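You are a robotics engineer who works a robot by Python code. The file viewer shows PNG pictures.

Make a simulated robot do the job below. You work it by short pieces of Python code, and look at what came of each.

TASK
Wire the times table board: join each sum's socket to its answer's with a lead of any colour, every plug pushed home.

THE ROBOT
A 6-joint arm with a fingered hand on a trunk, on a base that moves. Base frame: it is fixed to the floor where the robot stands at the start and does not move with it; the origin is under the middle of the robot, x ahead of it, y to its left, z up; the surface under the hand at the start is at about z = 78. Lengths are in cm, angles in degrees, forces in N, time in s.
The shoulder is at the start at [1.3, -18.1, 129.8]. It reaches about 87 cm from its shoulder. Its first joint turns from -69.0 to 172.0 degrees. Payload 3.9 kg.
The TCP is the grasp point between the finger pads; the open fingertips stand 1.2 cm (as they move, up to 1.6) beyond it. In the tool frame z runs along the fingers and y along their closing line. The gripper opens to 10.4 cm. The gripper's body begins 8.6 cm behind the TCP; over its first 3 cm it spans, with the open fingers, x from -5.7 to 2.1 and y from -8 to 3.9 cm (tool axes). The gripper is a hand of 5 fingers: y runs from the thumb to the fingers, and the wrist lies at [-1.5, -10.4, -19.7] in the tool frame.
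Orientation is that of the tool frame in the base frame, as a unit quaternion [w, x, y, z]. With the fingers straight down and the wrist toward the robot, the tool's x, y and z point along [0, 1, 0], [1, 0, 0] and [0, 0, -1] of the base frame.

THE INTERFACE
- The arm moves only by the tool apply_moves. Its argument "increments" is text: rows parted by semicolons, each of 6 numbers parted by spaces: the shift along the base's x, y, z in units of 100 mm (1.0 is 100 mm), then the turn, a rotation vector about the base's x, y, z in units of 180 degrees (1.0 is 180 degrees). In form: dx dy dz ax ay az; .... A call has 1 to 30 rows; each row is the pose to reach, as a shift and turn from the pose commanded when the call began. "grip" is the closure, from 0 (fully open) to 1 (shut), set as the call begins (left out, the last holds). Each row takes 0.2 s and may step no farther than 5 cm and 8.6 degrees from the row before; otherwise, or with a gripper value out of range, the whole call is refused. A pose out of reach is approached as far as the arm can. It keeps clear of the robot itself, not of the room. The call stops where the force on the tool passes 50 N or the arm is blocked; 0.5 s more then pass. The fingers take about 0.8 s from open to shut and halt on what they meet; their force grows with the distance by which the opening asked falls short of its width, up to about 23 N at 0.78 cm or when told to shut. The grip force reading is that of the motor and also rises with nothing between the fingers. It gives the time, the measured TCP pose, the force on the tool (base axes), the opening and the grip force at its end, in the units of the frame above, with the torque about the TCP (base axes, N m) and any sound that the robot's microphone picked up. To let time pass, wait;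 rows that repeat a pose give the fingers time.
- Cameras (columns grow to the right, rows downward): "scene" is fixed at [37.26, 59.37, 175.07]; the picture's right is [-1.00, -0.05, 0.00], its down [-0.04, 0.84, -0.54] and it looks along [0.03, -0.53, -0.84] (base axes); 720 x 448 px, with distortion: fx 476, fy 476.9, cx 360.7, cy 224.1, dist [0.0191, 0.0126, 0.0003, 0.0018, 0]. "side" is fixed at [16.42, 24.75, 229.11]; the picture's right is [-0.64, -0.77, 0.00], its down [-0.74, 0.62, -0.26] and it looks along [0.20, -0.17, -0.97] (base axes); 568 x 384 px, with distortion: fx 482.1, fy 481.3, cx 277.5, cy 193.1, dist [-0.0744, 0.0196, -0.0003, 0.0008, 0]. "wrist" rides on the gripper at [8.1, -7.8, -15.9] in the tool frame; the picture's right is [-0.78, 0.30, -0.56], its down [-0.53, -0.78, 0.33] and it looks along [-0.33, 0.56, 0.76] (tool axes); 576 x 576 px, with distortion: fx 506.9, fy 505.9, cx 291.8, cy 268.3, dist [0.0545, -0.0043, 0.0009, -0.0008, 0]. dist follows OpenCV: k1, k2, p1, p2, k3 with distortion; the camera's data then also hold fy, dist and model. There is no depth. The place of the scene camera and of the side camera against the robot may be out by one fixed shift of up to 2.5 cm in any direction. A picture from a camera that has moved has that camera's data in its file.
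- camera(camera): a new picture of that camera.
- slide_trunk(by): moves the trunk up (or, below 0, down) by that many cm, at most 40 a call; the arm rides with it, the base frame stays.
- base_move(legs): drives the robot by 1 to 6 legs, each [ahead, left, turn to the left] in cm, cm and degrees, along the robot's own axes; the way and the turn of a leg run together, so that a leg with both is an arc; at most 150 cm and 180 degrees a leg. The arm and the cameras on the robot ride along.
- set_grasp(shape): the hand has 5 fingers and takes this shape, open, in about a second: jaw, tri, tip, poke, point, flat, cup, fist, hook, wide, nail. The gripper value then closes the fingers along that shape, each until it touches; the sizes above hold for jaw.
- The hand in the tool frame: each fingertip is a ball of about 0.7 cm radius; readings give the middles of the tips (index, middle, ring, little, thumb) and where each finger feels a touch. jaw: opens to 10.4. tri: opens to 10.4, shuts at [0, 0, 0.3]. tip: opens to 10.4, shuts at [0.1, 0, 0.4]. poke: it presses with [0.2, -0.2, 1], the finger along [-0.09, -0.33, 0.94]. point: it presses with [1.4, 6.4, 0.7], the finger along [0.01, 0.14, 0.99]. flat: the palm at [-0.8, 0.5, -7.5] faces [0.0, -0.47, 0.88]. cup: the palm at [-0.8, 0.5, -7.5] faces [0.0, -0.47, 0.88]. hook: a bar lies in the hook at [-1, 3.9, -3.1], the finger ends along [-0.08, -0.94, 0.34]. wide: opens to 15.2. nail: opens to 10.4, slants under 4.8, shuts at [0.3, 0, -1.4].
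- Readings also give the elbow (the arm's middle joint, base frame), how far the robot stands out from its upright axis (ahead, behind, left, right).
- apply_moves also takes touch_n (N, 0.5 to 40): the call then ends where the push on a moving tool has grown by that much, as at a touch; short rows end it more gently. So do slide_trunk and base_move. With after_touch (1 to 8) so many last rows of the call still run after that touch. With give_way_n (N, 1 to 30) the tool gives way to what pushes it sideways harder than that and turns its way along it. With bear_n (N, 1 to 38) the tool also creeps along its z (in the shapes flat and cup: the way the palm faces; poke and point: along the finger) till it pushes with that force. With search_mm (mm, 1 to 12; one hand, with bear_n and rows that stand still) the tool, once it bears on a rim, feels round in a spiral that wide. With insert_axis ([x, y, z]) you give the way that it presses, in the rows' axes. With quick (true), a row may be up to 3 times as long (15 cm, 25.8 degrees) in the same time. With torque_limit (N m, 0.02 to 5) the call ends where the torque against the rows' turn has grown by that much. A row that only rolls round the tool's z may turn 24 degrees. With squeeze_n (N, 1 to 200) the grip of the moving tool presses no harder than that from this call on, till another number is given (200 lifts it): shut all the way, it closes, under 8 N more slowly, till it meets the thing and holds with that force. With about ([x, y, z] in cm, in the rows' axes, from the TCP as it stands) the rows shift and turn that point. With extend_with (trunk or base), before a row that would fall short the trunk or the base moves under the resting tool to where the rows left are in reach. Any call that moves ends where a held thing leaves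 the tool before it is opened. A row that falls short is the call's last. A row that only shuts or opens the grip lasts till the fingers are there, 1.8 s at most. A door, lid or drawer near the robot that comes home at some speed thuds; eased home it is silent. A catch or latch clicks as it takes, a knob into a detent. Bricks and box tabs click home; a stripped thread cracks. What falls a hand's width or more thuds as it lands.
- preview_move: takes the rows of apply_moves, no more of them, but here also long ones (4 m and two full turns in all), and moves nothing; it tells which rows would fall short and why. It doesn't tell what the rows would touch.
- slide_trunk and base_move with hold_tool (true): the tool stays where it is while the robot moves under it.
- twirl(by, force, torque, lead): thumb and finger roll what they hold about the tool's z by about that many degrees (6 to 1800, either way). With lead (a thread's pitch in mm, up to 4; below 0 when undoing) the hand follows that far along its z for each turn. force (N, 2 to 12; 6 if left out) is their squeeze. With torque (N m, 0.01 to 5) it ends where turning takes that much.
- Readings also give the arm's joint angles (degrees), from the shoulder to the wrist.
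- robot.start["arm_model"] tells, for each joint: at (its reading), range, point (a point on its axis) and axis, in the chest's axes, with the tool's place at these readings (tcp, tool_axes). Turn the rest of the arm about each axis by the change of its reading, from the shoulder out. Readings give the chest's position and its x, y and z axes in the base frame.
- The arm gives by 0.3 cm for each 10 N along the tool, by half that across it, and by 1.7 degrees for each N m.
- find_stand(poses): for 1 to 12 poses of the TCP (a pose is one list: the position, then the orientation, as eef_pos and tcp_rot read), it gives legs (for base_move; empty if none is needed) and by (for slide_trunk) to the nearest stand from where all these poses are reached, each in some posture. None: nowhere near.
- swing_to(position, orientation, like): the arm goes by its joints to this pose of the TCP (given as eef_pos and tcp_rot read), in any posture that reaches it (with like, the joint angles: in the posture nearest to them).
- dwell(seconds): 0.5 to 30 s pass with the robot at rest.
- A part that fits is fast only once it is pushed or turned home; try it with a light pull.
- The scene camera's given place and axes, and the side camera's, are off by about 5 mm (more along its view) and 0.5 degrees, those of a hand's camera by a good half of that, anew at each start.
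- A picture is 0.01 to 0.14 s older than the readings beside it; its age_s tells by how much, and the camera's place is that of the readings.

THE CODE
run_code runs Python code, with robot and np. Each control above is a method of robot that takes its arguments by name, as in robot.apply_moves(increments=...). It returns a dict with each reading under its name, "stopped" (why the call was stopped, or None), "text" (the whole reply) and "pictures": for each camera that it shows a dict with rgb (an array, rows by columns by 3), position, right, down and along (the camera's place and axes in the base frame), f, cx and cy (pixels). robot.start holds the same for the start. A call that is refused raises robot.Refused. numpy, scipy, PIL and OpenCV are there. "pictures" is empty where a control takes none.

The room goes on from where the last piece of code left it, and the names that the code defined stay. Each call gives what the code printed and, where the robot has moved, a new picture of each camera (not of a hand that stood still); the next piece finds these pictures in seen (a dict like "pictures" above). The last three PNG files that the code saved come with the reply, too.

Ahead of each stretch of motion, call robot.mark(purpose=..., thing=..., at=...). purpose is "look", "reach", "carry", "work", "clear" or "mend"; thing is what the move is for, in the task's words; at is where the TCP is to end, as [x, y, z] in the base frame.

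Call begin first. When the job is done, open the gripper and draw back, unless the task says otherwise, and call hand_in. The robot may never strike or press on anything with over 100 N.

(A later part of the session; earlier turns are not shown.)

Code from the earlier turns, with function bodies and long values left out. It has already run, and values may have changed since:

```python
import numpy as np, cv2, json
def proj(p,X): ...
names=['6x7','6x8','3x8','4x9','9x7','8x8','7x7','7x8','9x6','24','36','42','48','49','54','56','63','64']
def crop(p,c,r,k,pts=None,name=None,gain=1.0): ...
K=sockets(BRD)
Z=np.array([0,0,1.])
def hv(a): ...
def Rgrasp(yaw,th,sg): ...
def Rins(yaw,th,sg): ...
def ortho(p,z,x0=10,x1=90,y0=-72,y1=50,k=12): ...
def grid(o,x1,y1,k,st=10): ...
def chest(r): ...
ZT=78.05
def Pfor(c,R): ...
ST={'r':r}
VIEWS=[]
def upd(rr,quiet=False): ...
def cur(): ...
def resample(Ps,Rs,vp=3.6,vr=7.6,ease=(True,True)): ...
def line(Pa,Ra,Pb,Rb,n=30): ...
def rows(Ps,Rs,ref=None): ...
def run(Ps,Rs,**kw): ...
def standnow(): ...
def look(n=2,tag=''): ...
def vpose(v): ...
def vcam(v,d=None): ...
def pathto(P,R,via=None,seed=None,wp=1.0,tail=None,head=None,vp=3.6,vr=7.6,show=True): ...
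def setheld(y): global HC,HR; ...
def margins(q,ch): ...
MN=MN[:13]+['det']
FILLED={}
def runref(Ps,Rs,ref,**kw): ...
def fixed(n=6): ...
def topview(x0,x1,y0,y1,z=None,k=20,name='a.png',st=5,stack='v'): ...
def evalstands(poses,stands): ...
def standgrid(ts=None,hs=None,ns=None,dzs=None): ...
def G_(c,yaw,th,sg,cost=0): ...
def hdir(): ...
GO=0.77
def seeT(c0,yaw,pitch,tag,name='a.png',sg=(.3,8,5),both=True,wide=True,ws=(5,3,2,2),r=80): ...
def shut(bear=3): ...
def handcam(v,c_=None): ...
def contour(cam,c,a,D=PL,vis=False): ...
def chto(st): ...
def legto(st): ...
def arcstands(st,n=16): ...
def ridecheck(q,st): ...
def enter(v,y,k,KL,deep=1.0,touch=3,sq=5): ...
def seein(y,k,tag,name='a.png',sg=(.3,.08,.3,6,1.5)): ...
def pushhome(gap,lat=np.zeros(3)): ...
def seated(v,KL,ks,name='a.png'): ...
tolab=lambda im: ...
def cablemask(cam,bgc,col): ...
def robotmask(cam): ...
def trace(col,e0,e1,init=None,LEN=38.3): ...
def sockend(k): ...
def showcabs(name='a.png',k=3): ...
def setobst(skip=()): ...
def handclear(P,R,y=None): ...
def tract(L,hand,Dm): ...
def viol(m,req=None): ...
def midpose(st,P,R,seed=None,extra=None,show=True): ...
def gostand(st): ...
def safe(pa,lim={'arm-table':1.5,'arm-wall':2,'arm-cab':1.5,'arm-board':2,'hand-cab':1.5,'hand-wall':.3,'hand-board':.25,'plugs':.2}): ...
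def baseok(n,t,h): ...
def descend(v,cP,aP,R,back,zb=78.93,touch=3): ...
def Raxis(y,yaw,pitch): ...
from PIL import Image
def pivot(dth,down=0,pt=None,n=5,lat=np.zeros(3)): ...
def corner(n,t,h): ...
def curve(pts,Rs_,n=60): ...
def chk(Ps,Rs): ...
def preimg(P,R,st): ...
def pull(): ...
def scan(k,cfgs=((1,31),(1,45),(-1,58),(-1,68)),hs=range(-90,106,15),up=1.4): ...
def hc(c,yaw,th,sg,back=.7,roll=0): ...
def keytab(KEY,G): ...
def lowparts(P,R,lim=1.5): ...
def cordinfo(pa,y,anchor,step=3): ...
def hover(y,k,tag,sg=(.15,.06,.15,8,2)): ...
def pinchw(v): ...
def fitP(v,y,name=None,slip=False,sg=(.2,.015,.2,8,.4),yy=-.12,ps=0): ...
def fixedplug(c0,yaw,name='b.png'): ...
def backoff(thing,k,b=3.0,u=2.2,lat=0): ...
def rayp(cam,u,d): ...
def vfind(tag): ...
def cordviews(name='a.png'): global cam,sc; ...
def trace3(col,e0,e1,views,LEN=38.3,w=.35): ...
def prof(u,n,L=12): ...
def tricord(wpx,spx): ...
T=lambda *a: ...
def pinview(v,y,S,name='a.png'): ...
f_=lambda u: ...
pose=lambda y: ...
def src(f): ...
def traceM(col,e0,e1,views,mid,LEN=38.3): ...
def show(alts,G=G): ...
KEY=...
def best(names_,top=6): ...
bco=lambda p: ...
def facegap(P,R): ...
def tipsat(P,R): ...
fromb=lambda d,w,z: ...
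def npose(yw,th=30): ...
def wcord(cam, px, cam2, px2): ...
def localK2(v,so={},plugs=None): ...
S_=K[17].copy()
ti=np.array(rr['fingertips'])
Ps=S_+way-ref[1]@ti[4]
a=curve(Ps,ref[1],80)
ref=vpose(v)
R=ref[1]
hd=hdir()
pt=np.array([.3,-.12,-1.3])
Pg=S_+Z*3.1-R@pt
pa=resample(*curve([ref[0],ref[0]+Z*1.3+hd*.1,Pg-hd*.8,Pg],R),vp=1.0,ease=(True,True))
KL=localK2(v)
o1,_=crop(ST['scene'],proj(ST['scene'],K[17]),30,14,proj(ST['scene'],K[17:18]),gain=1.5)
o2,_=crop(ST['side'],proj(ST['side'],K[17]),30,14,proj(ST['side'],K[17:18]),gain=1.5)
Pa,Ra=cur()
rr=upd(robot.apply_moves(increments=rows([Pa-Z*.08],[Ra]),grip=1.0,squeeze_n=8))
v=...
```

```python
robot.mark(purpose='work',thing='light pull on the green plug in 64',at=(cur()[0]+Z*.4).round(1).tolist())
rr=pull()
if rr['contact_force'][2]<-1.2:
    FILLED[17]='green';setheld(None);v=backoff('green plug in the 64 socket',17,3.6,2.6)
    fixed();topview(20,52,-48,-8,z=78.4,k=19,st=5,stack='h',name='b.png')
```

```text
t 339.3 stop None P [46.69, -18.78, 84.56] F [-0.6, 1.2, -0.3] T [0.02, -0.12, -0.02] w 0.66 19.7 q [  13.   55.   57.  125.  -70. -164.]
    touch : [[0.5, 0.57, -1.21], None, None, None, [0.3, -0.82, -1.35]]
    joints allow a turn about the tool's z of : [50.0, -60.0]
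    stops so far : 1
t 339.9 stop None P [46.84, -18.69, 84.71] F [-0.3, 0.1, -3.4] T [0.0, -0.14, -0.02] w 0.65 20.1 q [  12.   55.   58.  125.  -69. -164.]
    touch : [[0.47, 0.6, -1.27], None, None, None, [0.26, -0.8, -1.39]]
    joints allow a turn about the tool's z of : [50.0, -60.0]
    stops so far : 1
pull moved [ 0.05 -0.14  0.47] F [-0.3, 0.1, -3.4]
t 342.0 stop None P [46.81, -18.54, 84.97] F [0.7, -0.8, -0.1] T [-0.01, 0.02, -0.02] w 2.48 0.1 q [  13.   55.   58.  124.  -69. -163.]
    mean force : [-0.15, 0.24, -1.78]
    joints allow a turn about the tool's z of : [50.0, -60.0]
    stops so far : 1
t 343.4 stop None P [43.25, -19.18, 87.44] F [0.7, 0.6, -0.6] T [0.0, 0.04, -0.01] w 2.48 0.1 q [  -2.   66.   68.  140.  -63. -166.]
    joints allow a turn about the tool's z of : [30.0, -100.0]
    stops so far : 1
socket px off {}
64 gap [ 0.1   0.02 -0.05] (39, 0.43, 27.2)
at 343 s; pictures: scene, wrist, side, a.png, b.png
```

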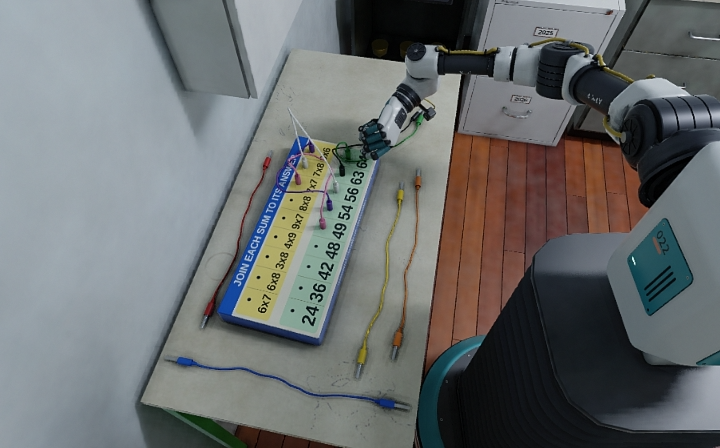

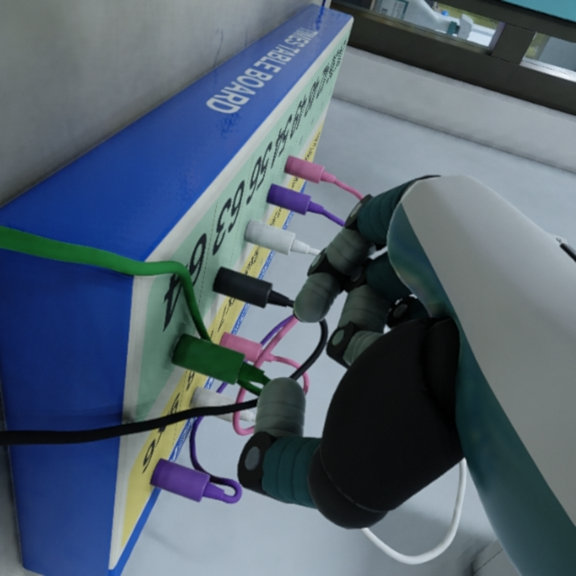

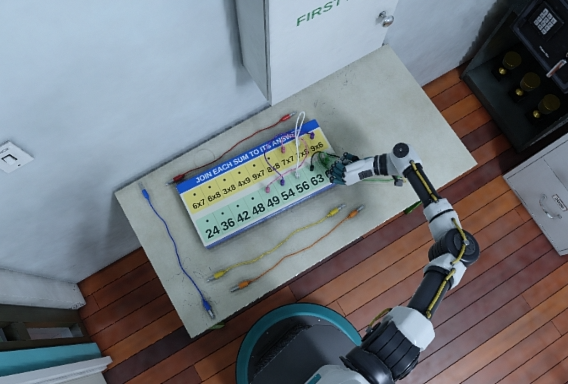

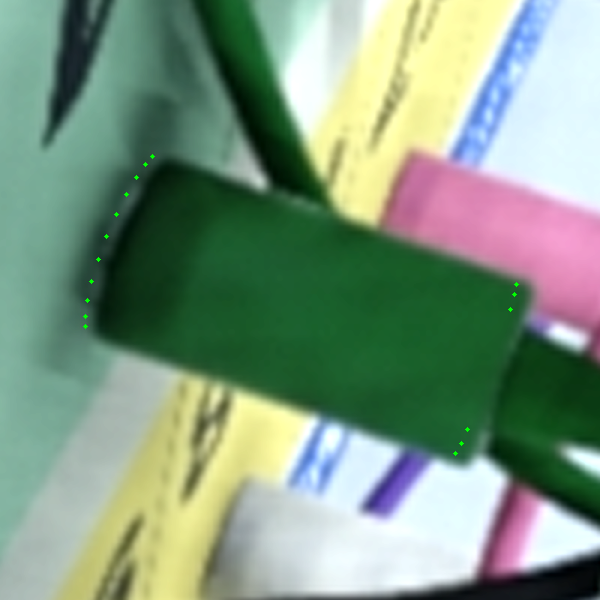

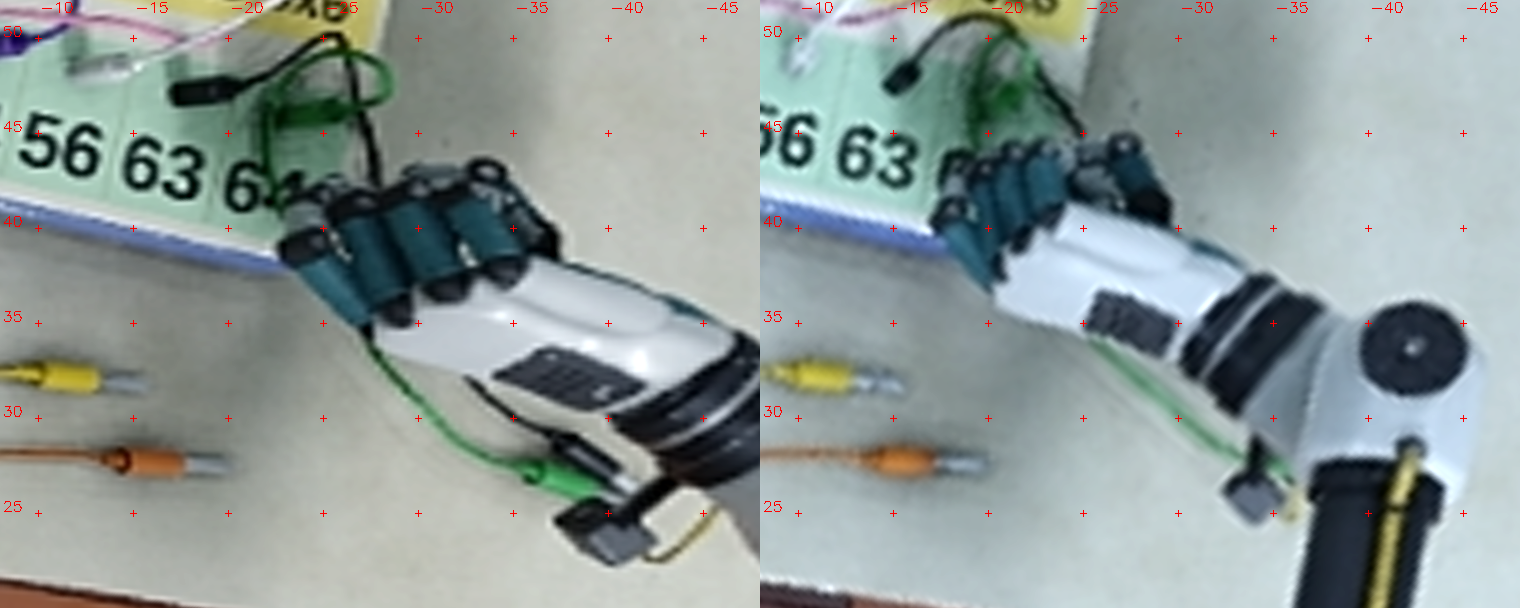

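```python
v=VIEWS[-1];KL=localK2(v,plugs=[16,15,14,13,8]);seated(v,KL,[17,16])
o1,_=crop(ST['scene'],proj(ST['scene'],np.array([28,-37,78.8])),25,16,gain=1.3);Image.fromarray(o1).save('b.png')
print('green');fixedplug(np.array([26.8,-37.9,78.8]),-112);print('black');fixedplug(np.array([28.1,-39,78.8]),-125)
```

```text
63 [-0.9  0.9] (41, 0.27, 36.1); 56 [-0.5  0.7] (41, 0.27, 29.8); 54 [-0.5  0.9] (41, 0.49, 34.1); 49 [-0.3  0.7] (41, 0.24, 37.8); 9x6 [-0.5  1.2] (41, 0.49, 31.0); 
corr [ 0.01 -0.04 -0.02 -0.   -0.02 -0.04] res [[0.2, 0.0], [0.0, 0.1], [-0.0, -0.2], [-0.1, 0.0], [-0.1, -0.1]]
64 gap [ 0.11  0.   -0.01] (39, 0.28, 30.5)
63 gap [-0.01  0.   -0.  ] (41, 0.26, 36.2)
green
scene [ 26.8  -37.1   78.78] -105.1 (51, 0.25, 44.2)
side [ 26.8  -37.9   78.78] -112.0 (0, 9, 0)
black
scene [ 27.98 -38.35  78.78] -124.4 (46, 0.24, 35.9)
side [ 28.1  -39.    78.78] -125.0 (0, 9, 0)
at 343 s; pictures: a.png, b.png
```

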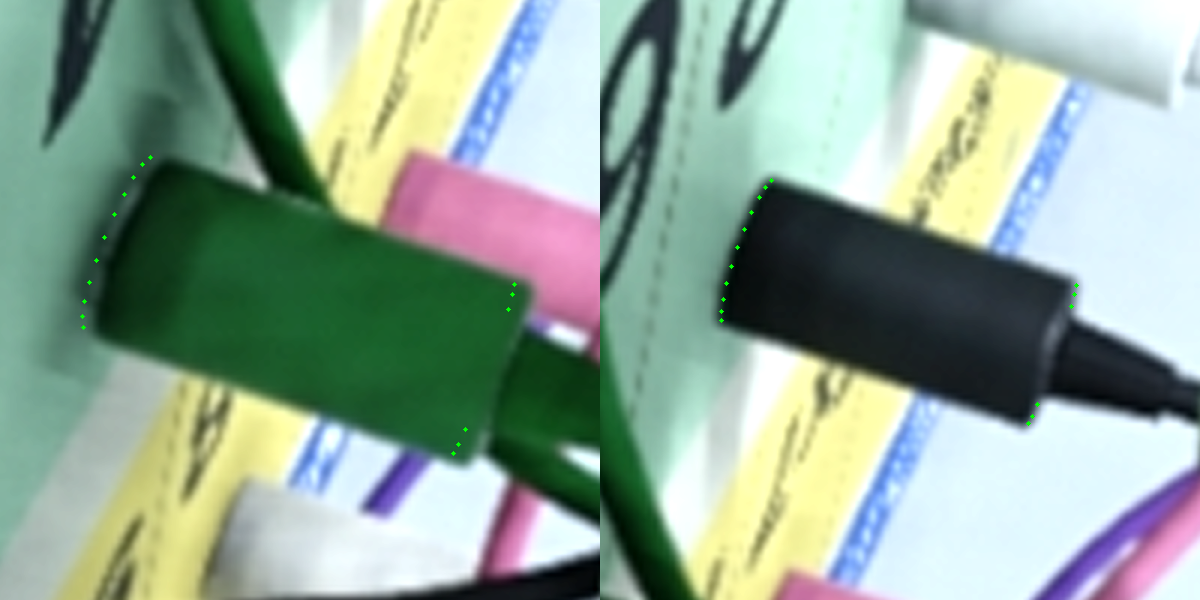

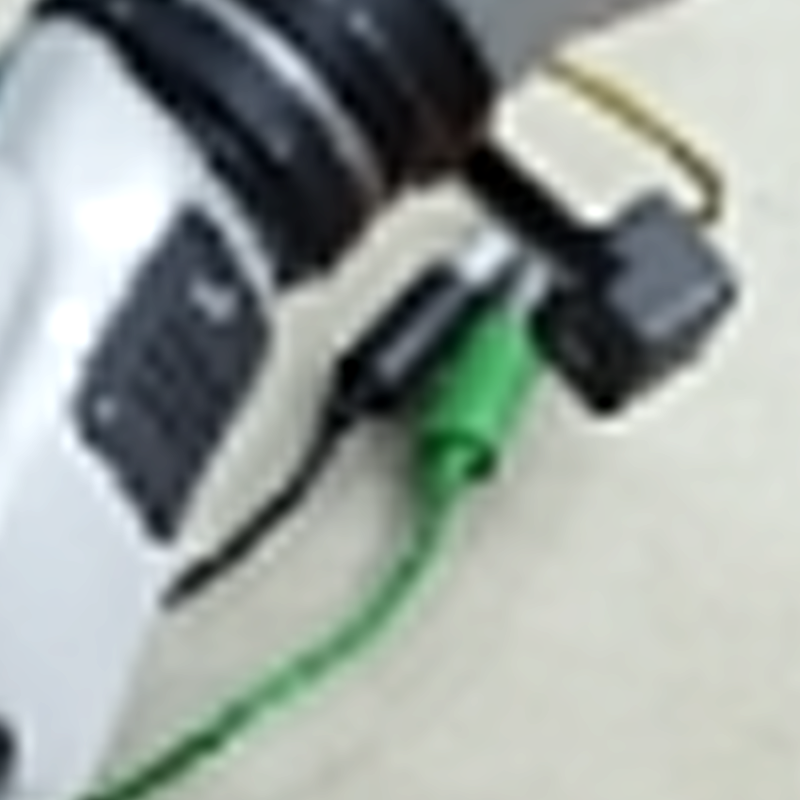

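```python
vh=vfind('green home');KLh=localK2(vh,plugs=[15,14,13,8]);seated(vh,KLh,[17,8,14],name='b.png')
v=look(6,'64 check');KL=localK2(v,plugs=[16,15,14,13,8]);seated(v,KL,[17,16,15,14,13,8],name='c.png')
ims=[]
for vv,KK in((vh,KLh),(v,KL)):
    cam=vcam(vv);ims.append(crop(cam,proj(cam,KK[17]),28,14,gain=2.4)[0])
ims.append(crop(cam,proj(cam,KL[16]),28,14,gain=2.4)[0])
Image.fromarray(np.hstack(ims)).save('a.png')
```

```text
56 [ 0.8 -3. ] (33, 0.27, 20.9); 54 [ 1.3 -2.5] (46, 0.26, 37.9); 49 [ 1.  -2.4] (46, 0.12, 39.0); 9x6 [ 1.6 -1.6] (46, 0.51, 29.6); 
corr [-0.14  0.01  0.01 -0.05 -0.06  0.07] res [[0.4, 0.4], [-0.2, -0.0], [-0.0, -0.0], [-0.2, -0.2]]
64 gap [ 0.06 -0.01  0.02] (27, 0.54, 16.9)
9x6 gap [ 0.01 -0.   -0.  ] (46, 0.53, 30.3)
54 gap [ 0.02 -0.    0.  ] (46, 0.28, 37.9)
63 [-0.8  0.9] (41, 0.27, 36.2); 56 [-0.6  0.8] (40, 0.25, 29.1); 54 [-0.4  1. ] (41, 0.49, 34.2); 49 [-0.3  0.7] (41, 0.23, 38.1); 9x6 [-0.5  1.3] (41, 0.48, 30.0); 
corr [ 0.01 -0.04 -0.02 -0.   -0.02 -0.04] res [[0.2, 0.1], [0.1, 0.1], [-0.0, -0.2], [-0.1, 0.0], [-0.1, -0.1]]
64 gap [ 0.12  0.   -0.  ] (39, 0.34, 28.8)
63 gap [-0.01  0.    0.  ] (41, 0.24, 36.1)
56 gap [-0. -0.  0.] (41, 0.28, 30.0)
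54 gap [ 0.01  0.   -0.  ] (41, 0.5, 33.2)
49 gap [ 0.01 -0.    0.  ] (41, 0.24, 38.3)
9x6 gap [ 0.01  0.   -0.  ] (41, 0.5, 30.5)
at 343 s; pictures: b.png
```

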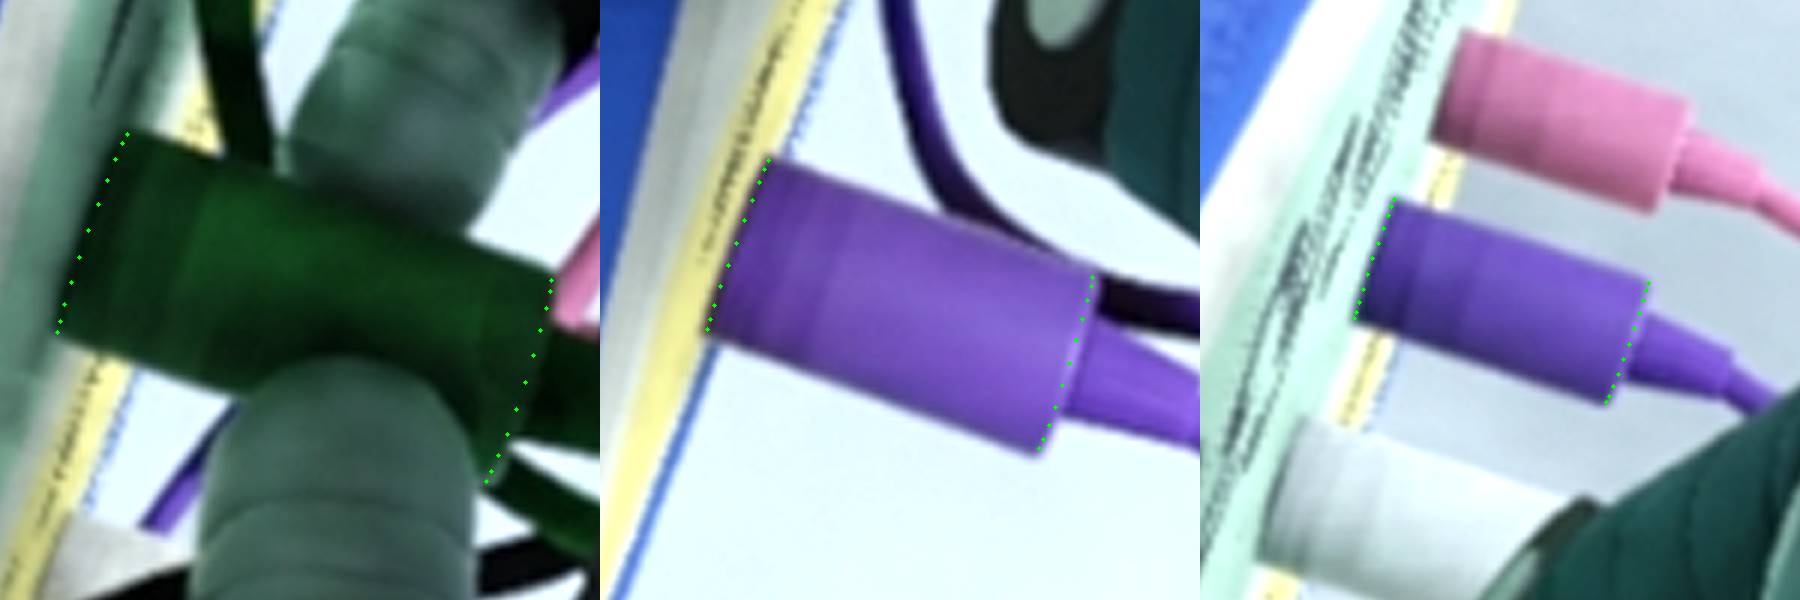

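```python
v=VIEWS[-1];ref=vpose(v);R=ref[1];hd=hdir();Pg=KL[17]+Z*2.1-R@np.array([.3,-.12,-1.3])
pa=resample(*curve([ref[0],Pg-hd*1.2+Z*.5,Pg],R),vp=1.4,ease=(True,True))
robot.mark(purpose='mend',thing='green plug in 64: press it home again',at=Pg.round(1).tolist())
rr=runref(*pa,ref,touch_n=4)
v=look(2,'64 regrip');KL=localK2(v,plugs=[16,15,14,13,8]);d=KL[17]+Z*2.1-(vpose(v)[0]+vpose(v)[1]@np.array([.3,-.12,-1.3]));print('off',d)
if not rr['stopped'] and np.abs(d).max()<.35:
    Pa,Ra=vpose(v);rr=runref([Pa+d],[Ra],(Pa,Ra),grip=1.0,squeeze_n=20)
    Pa,Ra=cur();robot.mark(purpose='work',thing='green plug: push home in 64',at=(Pa-Z*.3).round(1).tolist())
    rr=run(np.array([Pa-Z*h for h in(.2,.4,.6,.8,1.0,1.15)]),np.array([Ra]*6),touch_n=19)
    v=look(3,'green home2');KL=localK2(v,plugs=[15,14,13,8]);seated(v,KL,[17,8,14],name='b.png')
```

```text
t 345.8 stop None P [46.44, -18.48, 84.78] F [-0.1, 0.3, 0.2] T [-0.01, 0.0, 0.01] w 2.48 0.0 q [  12.   56.   59.  125.  -69. -163.]
    joints allow a turn about the tool's z of : [50.0, -60.0]
    stops so far : 1
63 [0.4 1.8] (26, 0.25, 23.4); 56 [0.5 1.7] (33, 0.25, 23.2); 54 [1.2 1.8] (46, 0.25, 38.5); 49 [0.9 1.5] (46, 0.24, 38.6); 9x6 [0.9 2.5] (37, 0.5, 27.2); 
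corr [ 0.02 -0.05  0.02  0.06 -0.09 -0.06] res [[0.3, 0.2], [0.3, 0.1], [-0.4, -0.2], [-0.2, -0.0], [-0.2, -0.1]]
off [ 0.09 -0.12 -0.02]
t 346.5 stop None P [46.68, -18.56, 84.85] F [-1.5, -0.1, 0.4] T [-0.06, 0.05, -0.02] w 1.22 0.8 q [  12.   55.   58.  125.  -69. -164.]
    touch : [[0.28, 0.56, -1.24], None, None, None, [0.25, -0.78, -1.36]]
    joints allow a turn about the tool's z of : [50.0, -60.0]
    stops so far : 1
t 348.4 stop None P [46.64, -18.56, 84.42] F [-1.7, -0.8, 14.5] T [0.01, 0.18, -0.04] w 0.65 19.9 q [  14.   54.   55.  124.  -71. -165.]
    touch : [[0.39, 0.66, -1.05], None, None, None, [0.23, -0.82, -1.23]]
    joints allow a turn about the tool's z of : [60.0, -40.0]
    stops so far : 1
56 [-1.2  0.4] (33, 0.26, 22.0); 54 [-0.6  0.5] (46, 0.25, 37.2); 49 [-0.7  0.2] (46, 0.26, 36.8); 9x6 [-0.5  1.5] (46, 0.53, 30.8); 
corr [-0.01 -0.06 -0.02 -0.07 -0.03 -0.02] res [[0.4, 0.1], [-0.2, -0.1], [-0.0, 0.1], [-0.2, -0.2]]
64 gap [ 0.19  0.   -0.  ] (27, 0.35, 15.3)
9x6 gap [ 0.01 -0.   -0.  ] (46, 0.51, 31.2)
54 gap [ 0.01 -0.    0.  ] (46, 0.25, 37.6)
at 348 s; pictures: scene, wrist, side, b.png
```

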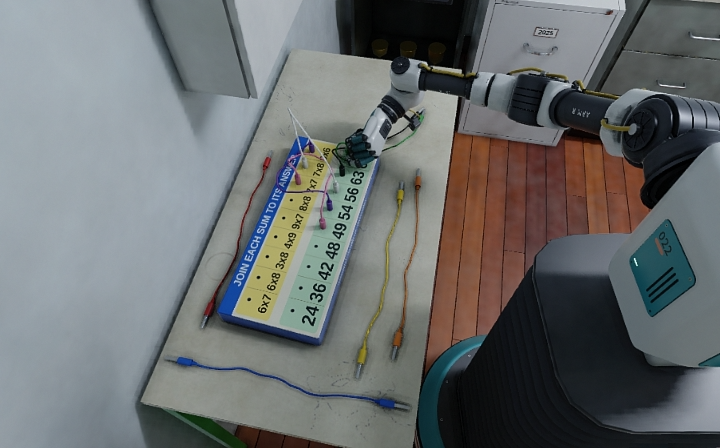

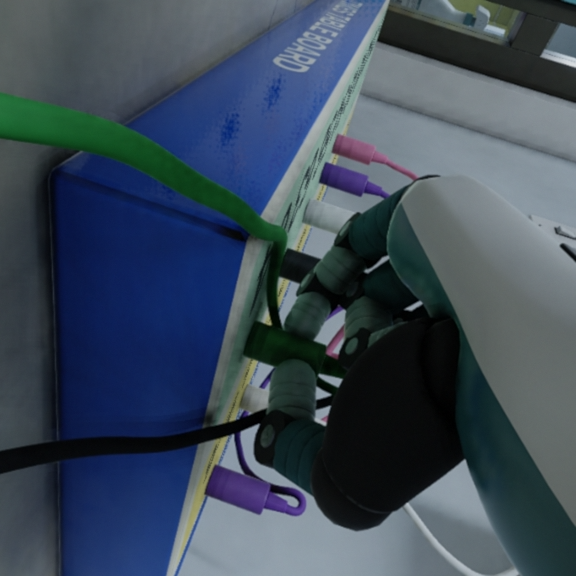

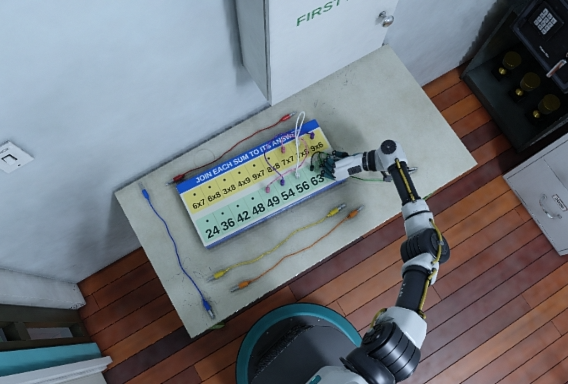

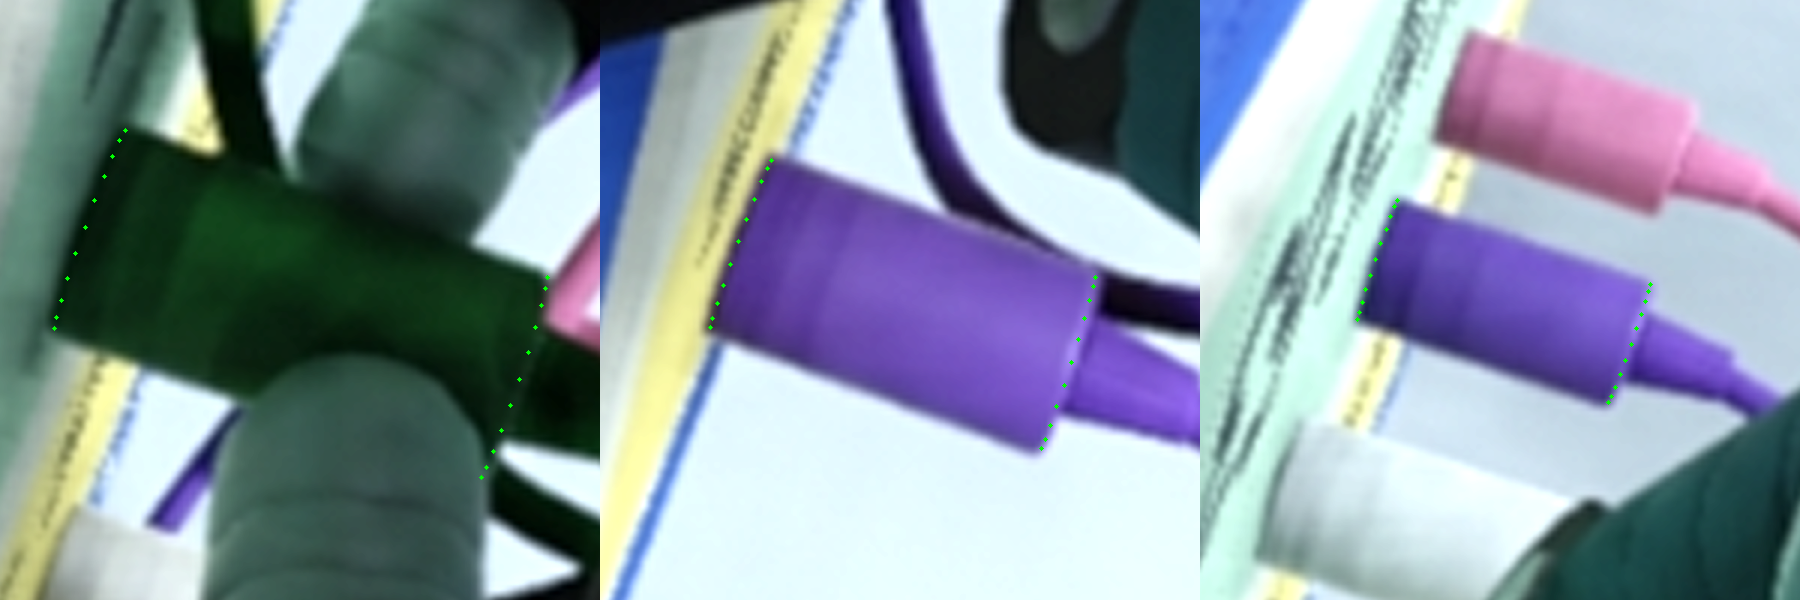

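```python
Pa,Ra=cur();hd=hdir()
robot.mark(purpose='clear',thing='green plug in the 64 socket',at=(Pa-hd*3.6+Z*2.8).round(1).tolist())
rr=upd(robot.apply_moves(increments=rows([Pa+Z*.55],[Ra]),grip=GO))
Pa,Ra=cur();rr=run(*resample(*line(Pa,Ra,Pa-hd*3.6+Z*2.6,Ra),vp=2.2,ease=(True,False)))
v=look(5,'64 check2');KL=localK2(v,plugs=[16,15,14,13,8]);seated(v,KL,[17,16,8])
```

```text
t 349.2 stop None P [46.83, -18.57, 84.24] F [0.0, 0.4, 0.5] T [0.02, 0.0, 0.01] w 2.52 0.1 q [  13.   54.   57.  124.  -70. -164.]
    joints allow a turn about the tool's z of : [60.0, -50.0]
    stops so far : 1
t 350.5 stop None P [43.01, -19.04, 86.76] F [-0.3, 0.9, 0.0] T [0.02, -0.02, -0.02] w 2.47 0.0 q [  -2.   65.   68.  140.  -63. -166.]
    joints allow a turn about the tool's z of : [40.0, -100.0]
    stops so far : 1
63 [1.1 0.9] (41, 0.26, 35.7); 56 [1.1 0.7] (44, 0.26, 29.0); 54 [1.4 0.8] (46, 0.49, 35.2); 49 [1.  0.7] (46, 0.25, 37.2); 
corr [ 0.01 -0.02  0.04  0.06 -0.04 -0.01] res [[0.1, -0.1], [0.0, 0.1], [-0.3, -0.1], [0.0, -0.0]]
64 gap [-0.01  0.01 -0.02] (41, 0.26, 33.9)
63 gap [ 0.  0. -0.] (41, 0.29, 35.8)
9x6 gap [ 0.04  0.01 -0.03] (46, 0.71, 28.2)
at 351 s; pictures: scene, wrist, side, a.png
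```

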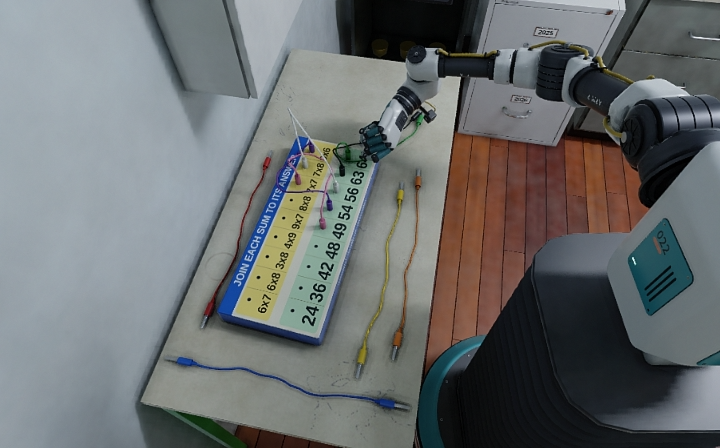

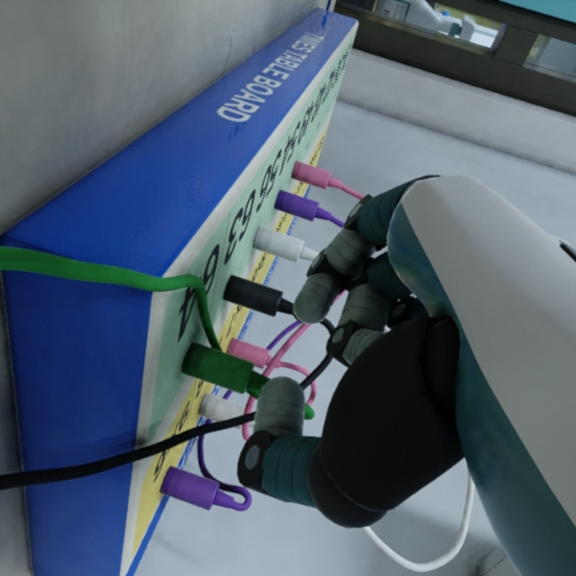

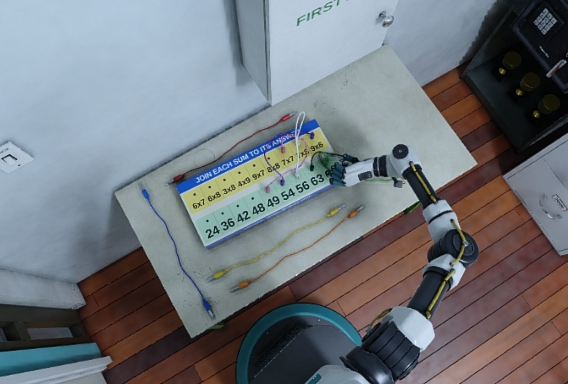

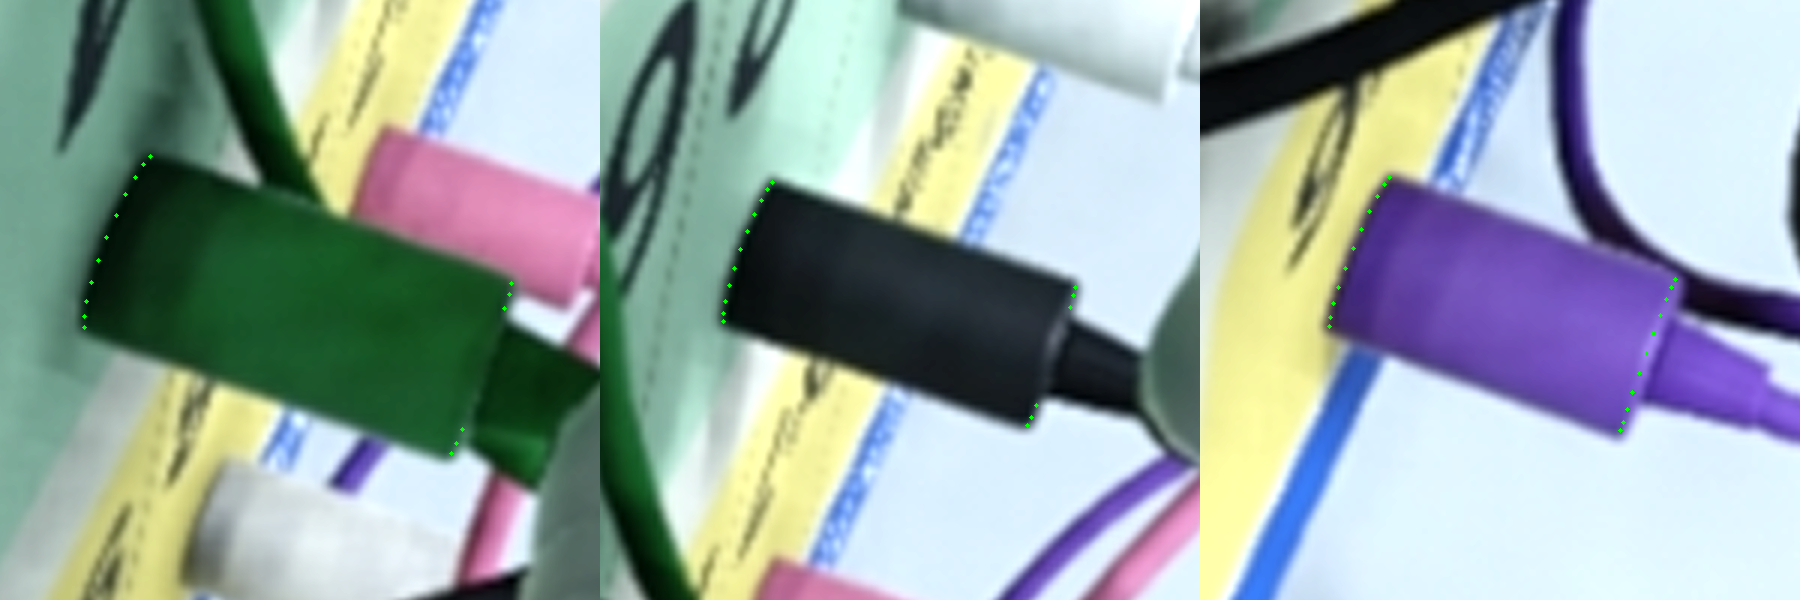

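```python
def pull(target=2.6):
    Pa,Ra=cur();F=np.array(ST['r']['contact_force']);up=Z*(F[2]+target)/16.5+np.r_[F[:2],0]/60
    rr=upd(robot.apply_moves(increments=rows([Pa+up*.5,Pa+up,Pa+up],[Ra]*3)));F=rr['contact_force'][2]
    if F>-1.0:
        Pb=cur()[0];rr=upd(robot.apply_moves(increments=rows([Pb+Z*(F+target)/15]*2,[Ra]*2)))
    print('pull moved',(cur()[0]-Pa).round(2),'F',rr['contact_force']);return rr
def release(thing,g=None):
    Pa,Ra=cur();robot.mark(purpose='clear',thing=thing,at=(Pa-hdir()*2.6+Z*1.8).round(1).tolist());F=ST['r']['contact_force'][2]
    return upd(robot.apply_moves(increments=rows([Pa+Z*min(0,F)/14],[Ra]),grip=GO if g is None else g))
setobst()
gR=np.array([26.8,-37.1,78.78]);bR=np.array([28.5,-38.3,78.78])
G=standgrid(ts=np.arange(20,44,4),hs=np.arange(-4,37,8),ns=(0,-4,-9,-14),dzs=(5,0,-9))
KEY['gR']=[G_(gR,-105,46,-1)];KEY['bR']=[G_(bR,-128,46,-1)]
def I2(k,h,ths):
    return ((names[k],h),0,[(Pfor(K[k]+Z*7,Rins(h,ths[0],-1)),Rins(h,ths[0],-1)),(Pfor(K[k]+Z*1.5,Rins(h,ths[1],-1)),Rins(h,ths[1],-1))])
for h in(-30,-40,-50):KEY['88_%d'%h]=[I2(5,h,(46,60))];KEY['97_%d'%h]=[I2(4,h,(46,60))]
TAB=keytab({n:KEY[n] for n in KEY if n[:3] in('gR','bR','88_','97_')},G)
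for h in(-30,-40,-50):best(['gR','88_%d'%h,'bR','97_%d'%h],4)
j=np.abs(G-standnow()).sum(1).argmin();print({n:round(float(TAB[n][j]),1) for n in TAB})
```

```text
['gR', '88_-30', 'bR', '97_-30']
    [-9. 40. -4. -9.] [1.3, 1.5, 1.7, 1.3]
    [-9. 32. 20.  5.] [1.2, 2.1, 1.6, 1.5]
    [-9. 36. -4. -9.] [1.3, 1.7, 1.7, 1.2]
    [-4. 32. 20.  5.] [1.0, 1.8, 2.2, 1.0]
['gR', '88_-40', 'bR', '97_-40']
    [-4. 32. 20.  5.] [1.0, 1.7, 2.2, 1.0]
    [-4. 36. 20.  5.] [0.9, 1.8, 1.2, 1.6]
    [-9. 32. 28.  5.] [0.9, 1.1, 1.6, 0.9]
    [-4. 36. 12.  5.] [0.8, 1.4, 1.2, 0.9]
['gR', '88_-50', 'bR', '97_-50']
    [-4. 36. 20.  5.] [0.9, 0.8, 1.2, 0.5]
    [-4. 32. 20.  5.] [1.0, 0.6, 2.2, 0.2]
    [-4. 36. 28.  5.] [0.4, 0.1, 1.1, 0.1]
    [ 0. 28. 12.  5.] [1.6, 0.2, 2.1, -0.2]
{'gR': 0.7, 'bR': 1.7, '88_-30': 0.9, '97_-30': 0.8, '88_-40': -9.0, '97_-40': -9.0, '88_-50': -9.0, '97_-50': -9.0}
at 351 s; pictures: none, as the robot has not moved
```

```python
G=np.array([(n,t,h,z) for n in(-2,-4,-6,-8) for t in(28,31,34,37) for h in(10,14,18,22,26) for z in(5,2.5,0) if baseok(n,t,h)],float)
KEY['88']=[I2(5,-38,(46,60))];KEY['97']=[I2(4,-34,(46,60))]
TAB=keytab({n:KEY[n] for n in('gR','bR','88','97')},G);best(['gR','88','bR','97'],8)
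st=G[np.min([TAB[n] for n in TAB],0).argmax()];ch=chto(st)[0]
for n in('gR','88','bR','97'):
    SC,QQ=evalstands(KEY[n][0][2],st[None])
    for q in QQ[:,0]:print(n,q.round(),{k_:round(float(x),1) for k_,x in zip(MN,margins(q[None],ch)[0]) if k_ in('self','joint','-j6','elbow','det','arm-cab','arm-table','hand-cab')})
print(ST['r']['trunk travel left (down, up)'])
```

```text
['gR', '88', 'bR', '97']
    [-8. 31. 22.  5.] [1.5, 1.6, 2.1, 1.5]
    [-8. 28. 22.  5.] [1.5, 1.5, 2.2, 1.3]
    [-8.  31.  18.   2.5] [1.2, 1.8, 2.1, 1.3]
    [-6. 34. 22.  5.] [1.1, 1.8, 1.5, 1.7]
    [-8.  34.  18.   2.5] [1.1, 2.2, 1.8, 1.5]
    [-6. 31. 22.  5.] [1.1, 1.7, 2.3, 1.3]
    [-6. 34. 18.  5.] [1.1, 1.9, 1.5, 1.2]
    [-4. 34. 18.  5.] [1.2, 1.8, 1.8, 1.0]
gR [-39.  47.  48. -45. -26.  94.] {'arm-table': 8.0, 'arm-cab': 35.4, 'hand-cab': 35.5, 'self': 12.1, 'joint': 26.6, '-j6': 26.4, 'elbow': 48.4, 'det': 9.6}
gR [-56.  56.  65. -31. -35.  95.] {'arm-table': 12.9, 'arm-cab': 33.6, 'hand-cab': 32.5, 'self': 13.6, 'joint': 10.5, '-j6': 34.6, 'elbow': 64.7, 'det': 10.0}
88 [ 24.  20.  50. -36. -85. 162.] {'arm-table': 12.8, 'arm-cab': 16.8, 'hand-cab': 12.8, 'self': 4.7, 'joint': 9.7, '-j6': 85.3, 'elbow': 49.9, 'det': 35.8}
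88 [ 35.  20.  29. -29. -78. 157.] {'arm-table': 11.3, 'arm-cab': 14.9, 'hand-cab': 12.2, 'self': 6.0, 'joint': 15.3, '-j6': 78.4, 'elbow': 28.7, 'det': 21.6}
bR [-22.  44.  43. -14. -42.  67.] {'arm-table': 5.3, 'arm-cab': 28.5, 'hand-cab': 32.1, 'self': 10.7, 'joint': 40.7, '-j6': 41.8, 'elbow': 42.7, 'det': 13.4}
bR [-38.  53.  62.  -3. -51.  71.] {'arm-table': 10.5, 'arm-cab': 26.4, 'hand-cab': 29.1, 'self': 13.2, 'joint': 28.2, '-j6': 50.7, 'elbow': 61.7, 'det': 14.9}
97 [ 26.  15.  50. -41. -85. 161.] {'arm-table': 12.7, 'arm-cab': 21.1, 'hand-cab': 17.8, 'self': 3.3, 'joint': 10.8, '-j6': 85.0, 'elbow': 49.9, 'det': 37.6}
97 [ 36.  15.  30. -33. -79. 156.] {'arm-table': 11.3, 'arm-cab': 19.3, 'hand-cab': 17.0, 'self': 4.9, 'joint': 15.6, '-j6': 79.3, 'elbow': 29.8, 'det': 23.9}
[-35.5, 10.2]
at 351 s; pictures: none, as the robot has not moved
```

```python
st=np.array([-8,31,20,3.5]);R=Rgrasp(-105,46,-1);Pg=Pfor(np.r_[gR[:2],78.93]-hv(-105)*2.2,R);P=Pg+Z*3.2
print({n:keytab({n:KEY[n]},st[None])[n].round(1) for n in('gR','bR','88','97')})
mid,q1=midpose(st,P,R,seed=[-50,52,60,-35,-32,95])
if mid is not None:
    print(mid[0]);pa=pathto(mid[0],mid[1],seed=mid[2],head=np.array([-1.5,-.3,2.]));print(safe(pa))
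    for p,R_ in list(zip(*pa))[::3]:print(p.round(1),handclear(p,R_).round(1))
print(legto(st))
```

```text
{'gR': array([1.3]), 'bR': array([2.1]), '88': array([2.]), '97': array([1.4])}
mid  [   8.   73.   72.  138.  -64. -151.] q1 [-52.  56.  70. -28. -39.  87.] cost 43.5
ride: arm-table 24.3, arm-wall 19.1, arm-cab 4.8, arm-board 19.3, hand-table 19.9, hand-wall 14.6, hand-cab 3.6, hand-board 14.9, self 15.4, plugs 2.1, joint 21.5, -j6 63.9, elbow 72.4, det 13.5 | base ok True max n -8.0 [[48.0, -19.8, 99.8], [55.2, -10.6, 99.8], [61.0, -0.4, 99.8]] [ 61.   -0.4 107.8]
[ 47.95 -19.8   99.76]
q0 [  -8.   71.   70.  149.  -61. -170.] q1 [   8.   73.   72.  138.  -64. -151.]
arm-table 13.3, arm-wall 32.7, arm-cab 18.4, arm-board 13.9, hand-table 8.9, hand-wall 25.9, hand-cab 13.7, hand-board 5.5, self 15.1, plugs 5.3, joint 2.3, -j6 61.0, elbow 69.6, det 13.5
[[41.5, -19.3, 88.8], [42.4, -19.4, 90.1], [43.2, -19.5, 91.5], [44.0, -19.5, 92.9], [44.8, -19.6, 94.3], [45.6, -19.6, 95.7], [46.4, -19.7, 97.0], [47.2, -19.7, 98.4]]
7 rows; preview: every row is in reach
True
[ 42.3 -19.2  87.7] [ 7.8 31.5  4.4  4.2  3.9]
[ 45.4 -19.6  95.3] [15.7 28.3 12.1  8.7  7.8]
[ 48.  -19.8  99.8] [19.9 25.9 16.5 13.   8.4]
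[1.81, 2.26, 16.4]
at 351 s; pictures: scene, wrist, side
```

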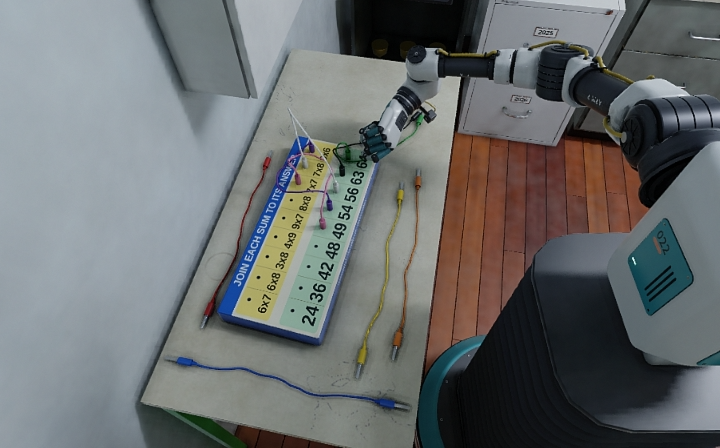

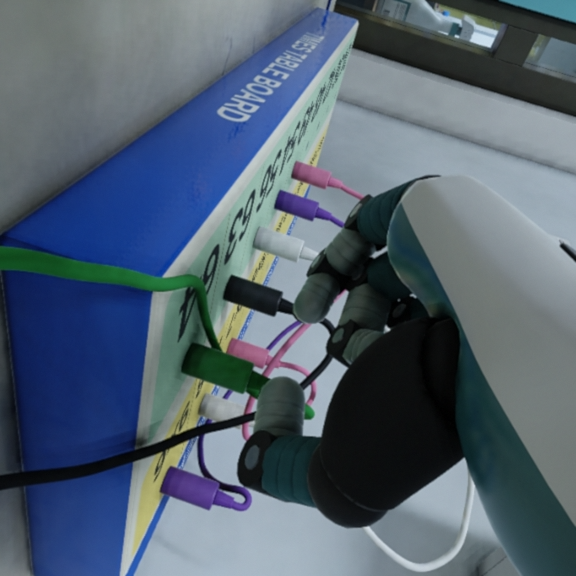

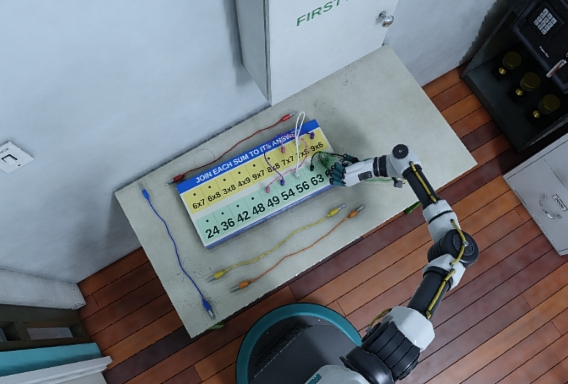

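```python
ch=chest(ST['r']);G=np.array([standnow()])
for yw in(-105,-110):
  for th in(40,44,48,52):
    SC,QQ=evalstands(G_(gR,yw,th,-1)[2],G)
    print(yw,th,SC.ravel().round(1),QQ[0,0].round(),{k_:round(float(x),1) for k_,x in zip(MN,margins(QQ[:,0],ch).min(0)) if k_ in('self','joint','-j6','elbow','det','arm-table','hand-table')})
```

```text
-105 40 [ 1.6 -9. ] [-30.  57.  80. -10. -39.  48.] {'arm-table': 6.5, 'hand-table': -0.5, 'self': -3.7, 'joint': -2.0, '-j6': -0.0, 'elbow': 0.0, 'det': 0.0}
-105 44 [1.8 0.4] [-28.  54.  80. -15. -42.  46.] {'arm-table': 5.6, 'hand-table': -0.5, 'self': 13.1, 'joint': 18.6, '-j6': 41.5, 'elbow': 79.6, 'det': 2.6}
-105 48 [1.9 1. ] [-26.  51.  78. -20. -44.  45.] {'arm-table': 4.7, 'hand-table': -0.5, 'self': 12.4, 'joint': 26.4, '-j6': 43.6, 'elbow': 78.5, 'det': 6.4}
-105 52 [1.5 1.4] [-24.  49.  77. -25. -45.  43.] {'arm-table': 3.7, 'hand-table': -0.5, 'self': 11.8, 'joint': 31.0, '-j6': 45.3, 'elbow': 77.0, 'det': 9.2}
-110 40 [1.9 0.2] [-27.  54.  80.  -8. -45.  46.] {'arm-table': 5.9, 'hand-table': -0.5, 'self': 13.2, 'joint': 17.9, '-j6': 44.5, 'elbow': 80.5, 'det': 1.5}
-110 44 [2.1 0.9] [-25.  52.  79. -13. -47.  44.] {'arm-table': 4.9, 'hand-table': -0.5, 'self': 12.5, 'joint': 27.6, '-j6': 46.8, 'elbow': 79.4, 'det': 6.2}
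-110 48 [1.7 1.4] [-22.  49.  78. -18. -49.  43.] {'arm-table': 3.9, 'hand-table': -0.5, 'self': 11.8, 'joint': 32.6, '-j6': 48.7, 'elbow': 78.1, 'det': 9.2}
-110 52 [1.2 1.8] [-21.  47.  76. -23. -50.  41.] {'arm-table': 2.8, 'hand-table': -0.5, 'self': 11.2, 'joint': 36.4, '-j6': 50.2, 'elbow': 76.4, 'det': 11.8}
at 351 s; pictures: none, as the robot has not moved
```

```python
R=Rgrasp(-107,49,-1);Pg=Pfor(np.r_[gR[:2],78.93]-hv(-105)*2.2,R);P=Pg+Z*3.0
print(lowparts(Pg,R),handclear(Pg,R))
pa=pathto(P,R,seed=[-24,50,78,-20,-46,44],head=np.array([-1.5,-.3,1.8]),via=[(33,-28,92)],tail=Z*1.5);ok=safe(pa)
for p,R_ in list(zip(*pa))[::3]:print(p.round(1),handclear(p,R_).round(1))
```

```text
[([29.4, -35.6], 0.19, 0.7), ([25.5, -34.4], 0.21, 0.7), ([30.8, -35.8], 0.35, 0.8), ([23.6, -33.2], 0.63, 0.8), ([32.7, -34.7], 1.49, 0.9)] [ 0.19 37.85  8.9  16.08  1.23]
q0 [  -8.   70.   69.  149.  -61. -170.] q1 [-33.  60.  92. -13. -56.  49.]
arm-table 8.8, arm-wall 34.0, arm-cab 19.7, arm-board 13.8, hand-table 4.7, hand-wall 31.7, hand-cab 19.4, hand-board 5.3, self 14.1, plugs 5.2, joint 2.3, -j6 55.8, elbow 69.4, det 6.9
[[41.5, -19.3, 88.6], [39.8, -22.0, 89.9], [37.6, -24.5, 91.0], [35.7, -26.8, 91.4], [34.1, -28.8, 90.9], [32.6, -30.8, 89.6], [31.0, -32.8, 87.6], [29.3, -34.8, 85.3]]
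27 rows; preview: every row is in reach
[ 42.2 -19.2  87.7] [ 7.8 31.6  4.4  4.2  3.9]
[ 40.3 -21.4  89.5] [11.6 32.9  6.7  6.6  6.4]
[ 38.2 -23.9  90.8] [13.1 32.4  8.1  8.8  7.6]
[ 36.2 -26.2  91.4] [13.4 32.4  8.4 10.1  8. ]
[ 34.5 -28.2  91.2] [12.3 31.8  8.   9.8  7.3]
[ 33.1 -30.2  90.1] [10.5 31.9  7.1 10.   6.4]
[ 31.6 -32.1  88.4] [ 8.7 33.2  7.8 11.4  6.3]
[ 29.8 -34.2  86. ] [ 7.  35.3  8.7 13.   5.9]
[ 27.5 -36.   83.1] [ 5.  37.4  9.9 15.8  4.9]
at 351 s; pictures: scene, wrist, side
```

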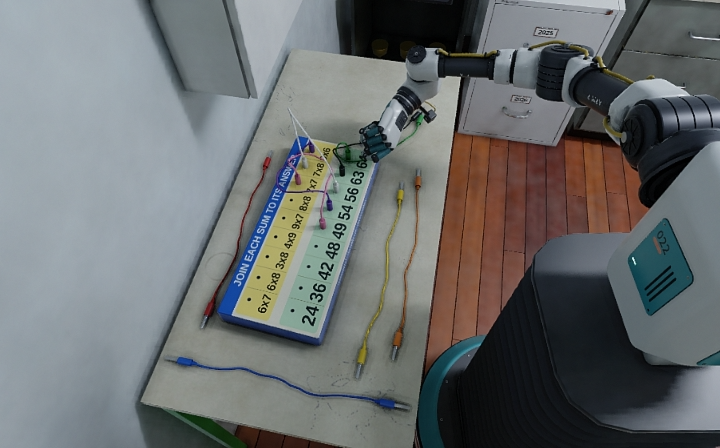

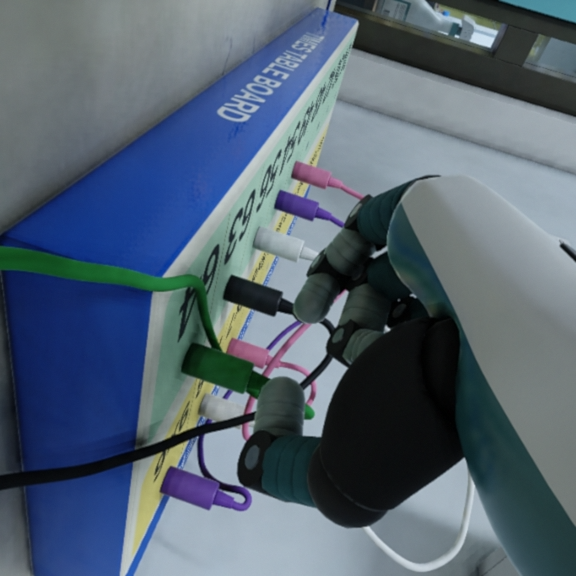

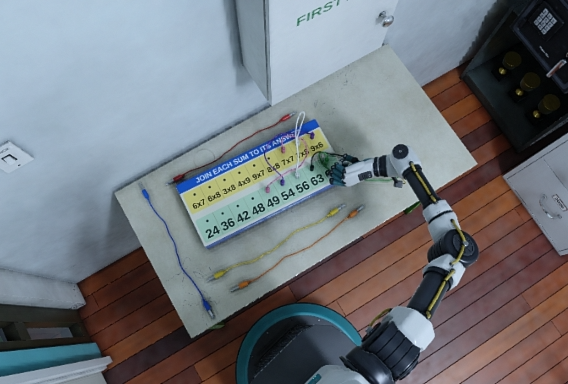

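```python
if ok:
    robot.mark(purpose='reach',thing='green lead, right plug',at=Pg.round(1).tolist())
    rr=run(*pa,grip=.81);print(rr['fingertips'])
    c2,a2,yT=seeT(gR,-105,0,'green R pre',r=70)
    v=VIEWS[-1];cam=vcam(v);print(vpose(v)[0])
    im=ortho(cam,ZT+.5,21,36,-46,-28,50);Image.fromarray(grid(np.clip(im*1.3,0,255).astype(np.uint8),36,-28,50,2)).save('b.png')
```

```text
t 357.2 stop None P [27.3, -36.23, 81.3] F [0.3, 0.9, -0.2] T [-0.01, -0.01, -0.03] w 2.04 0.1 q [-29.  56.  90. -15. -55.  45.]
    joints allow a turn about the tool's z of : [140.0, -160.0]
    stops so far : 1
[[0.28, 1.67, -1.4], [-0.9, -0.42, -4.67], [-2.54, -0.69, -5.5], [-3.71, -0.86, -6.24], [0.33, -1.8, -1.55]]
green R pre plug [ 26.57 -37.14  78.79] yaw -110.0 pitch -0.6 (67, 0.34, 51.3) in tool [  1.3   -0.11   2.41 131.55  -3.27]
[ 26.97 -36.25  81.35]
at 357 s; pictures: scene, wrist, side, a.png, b.png
```

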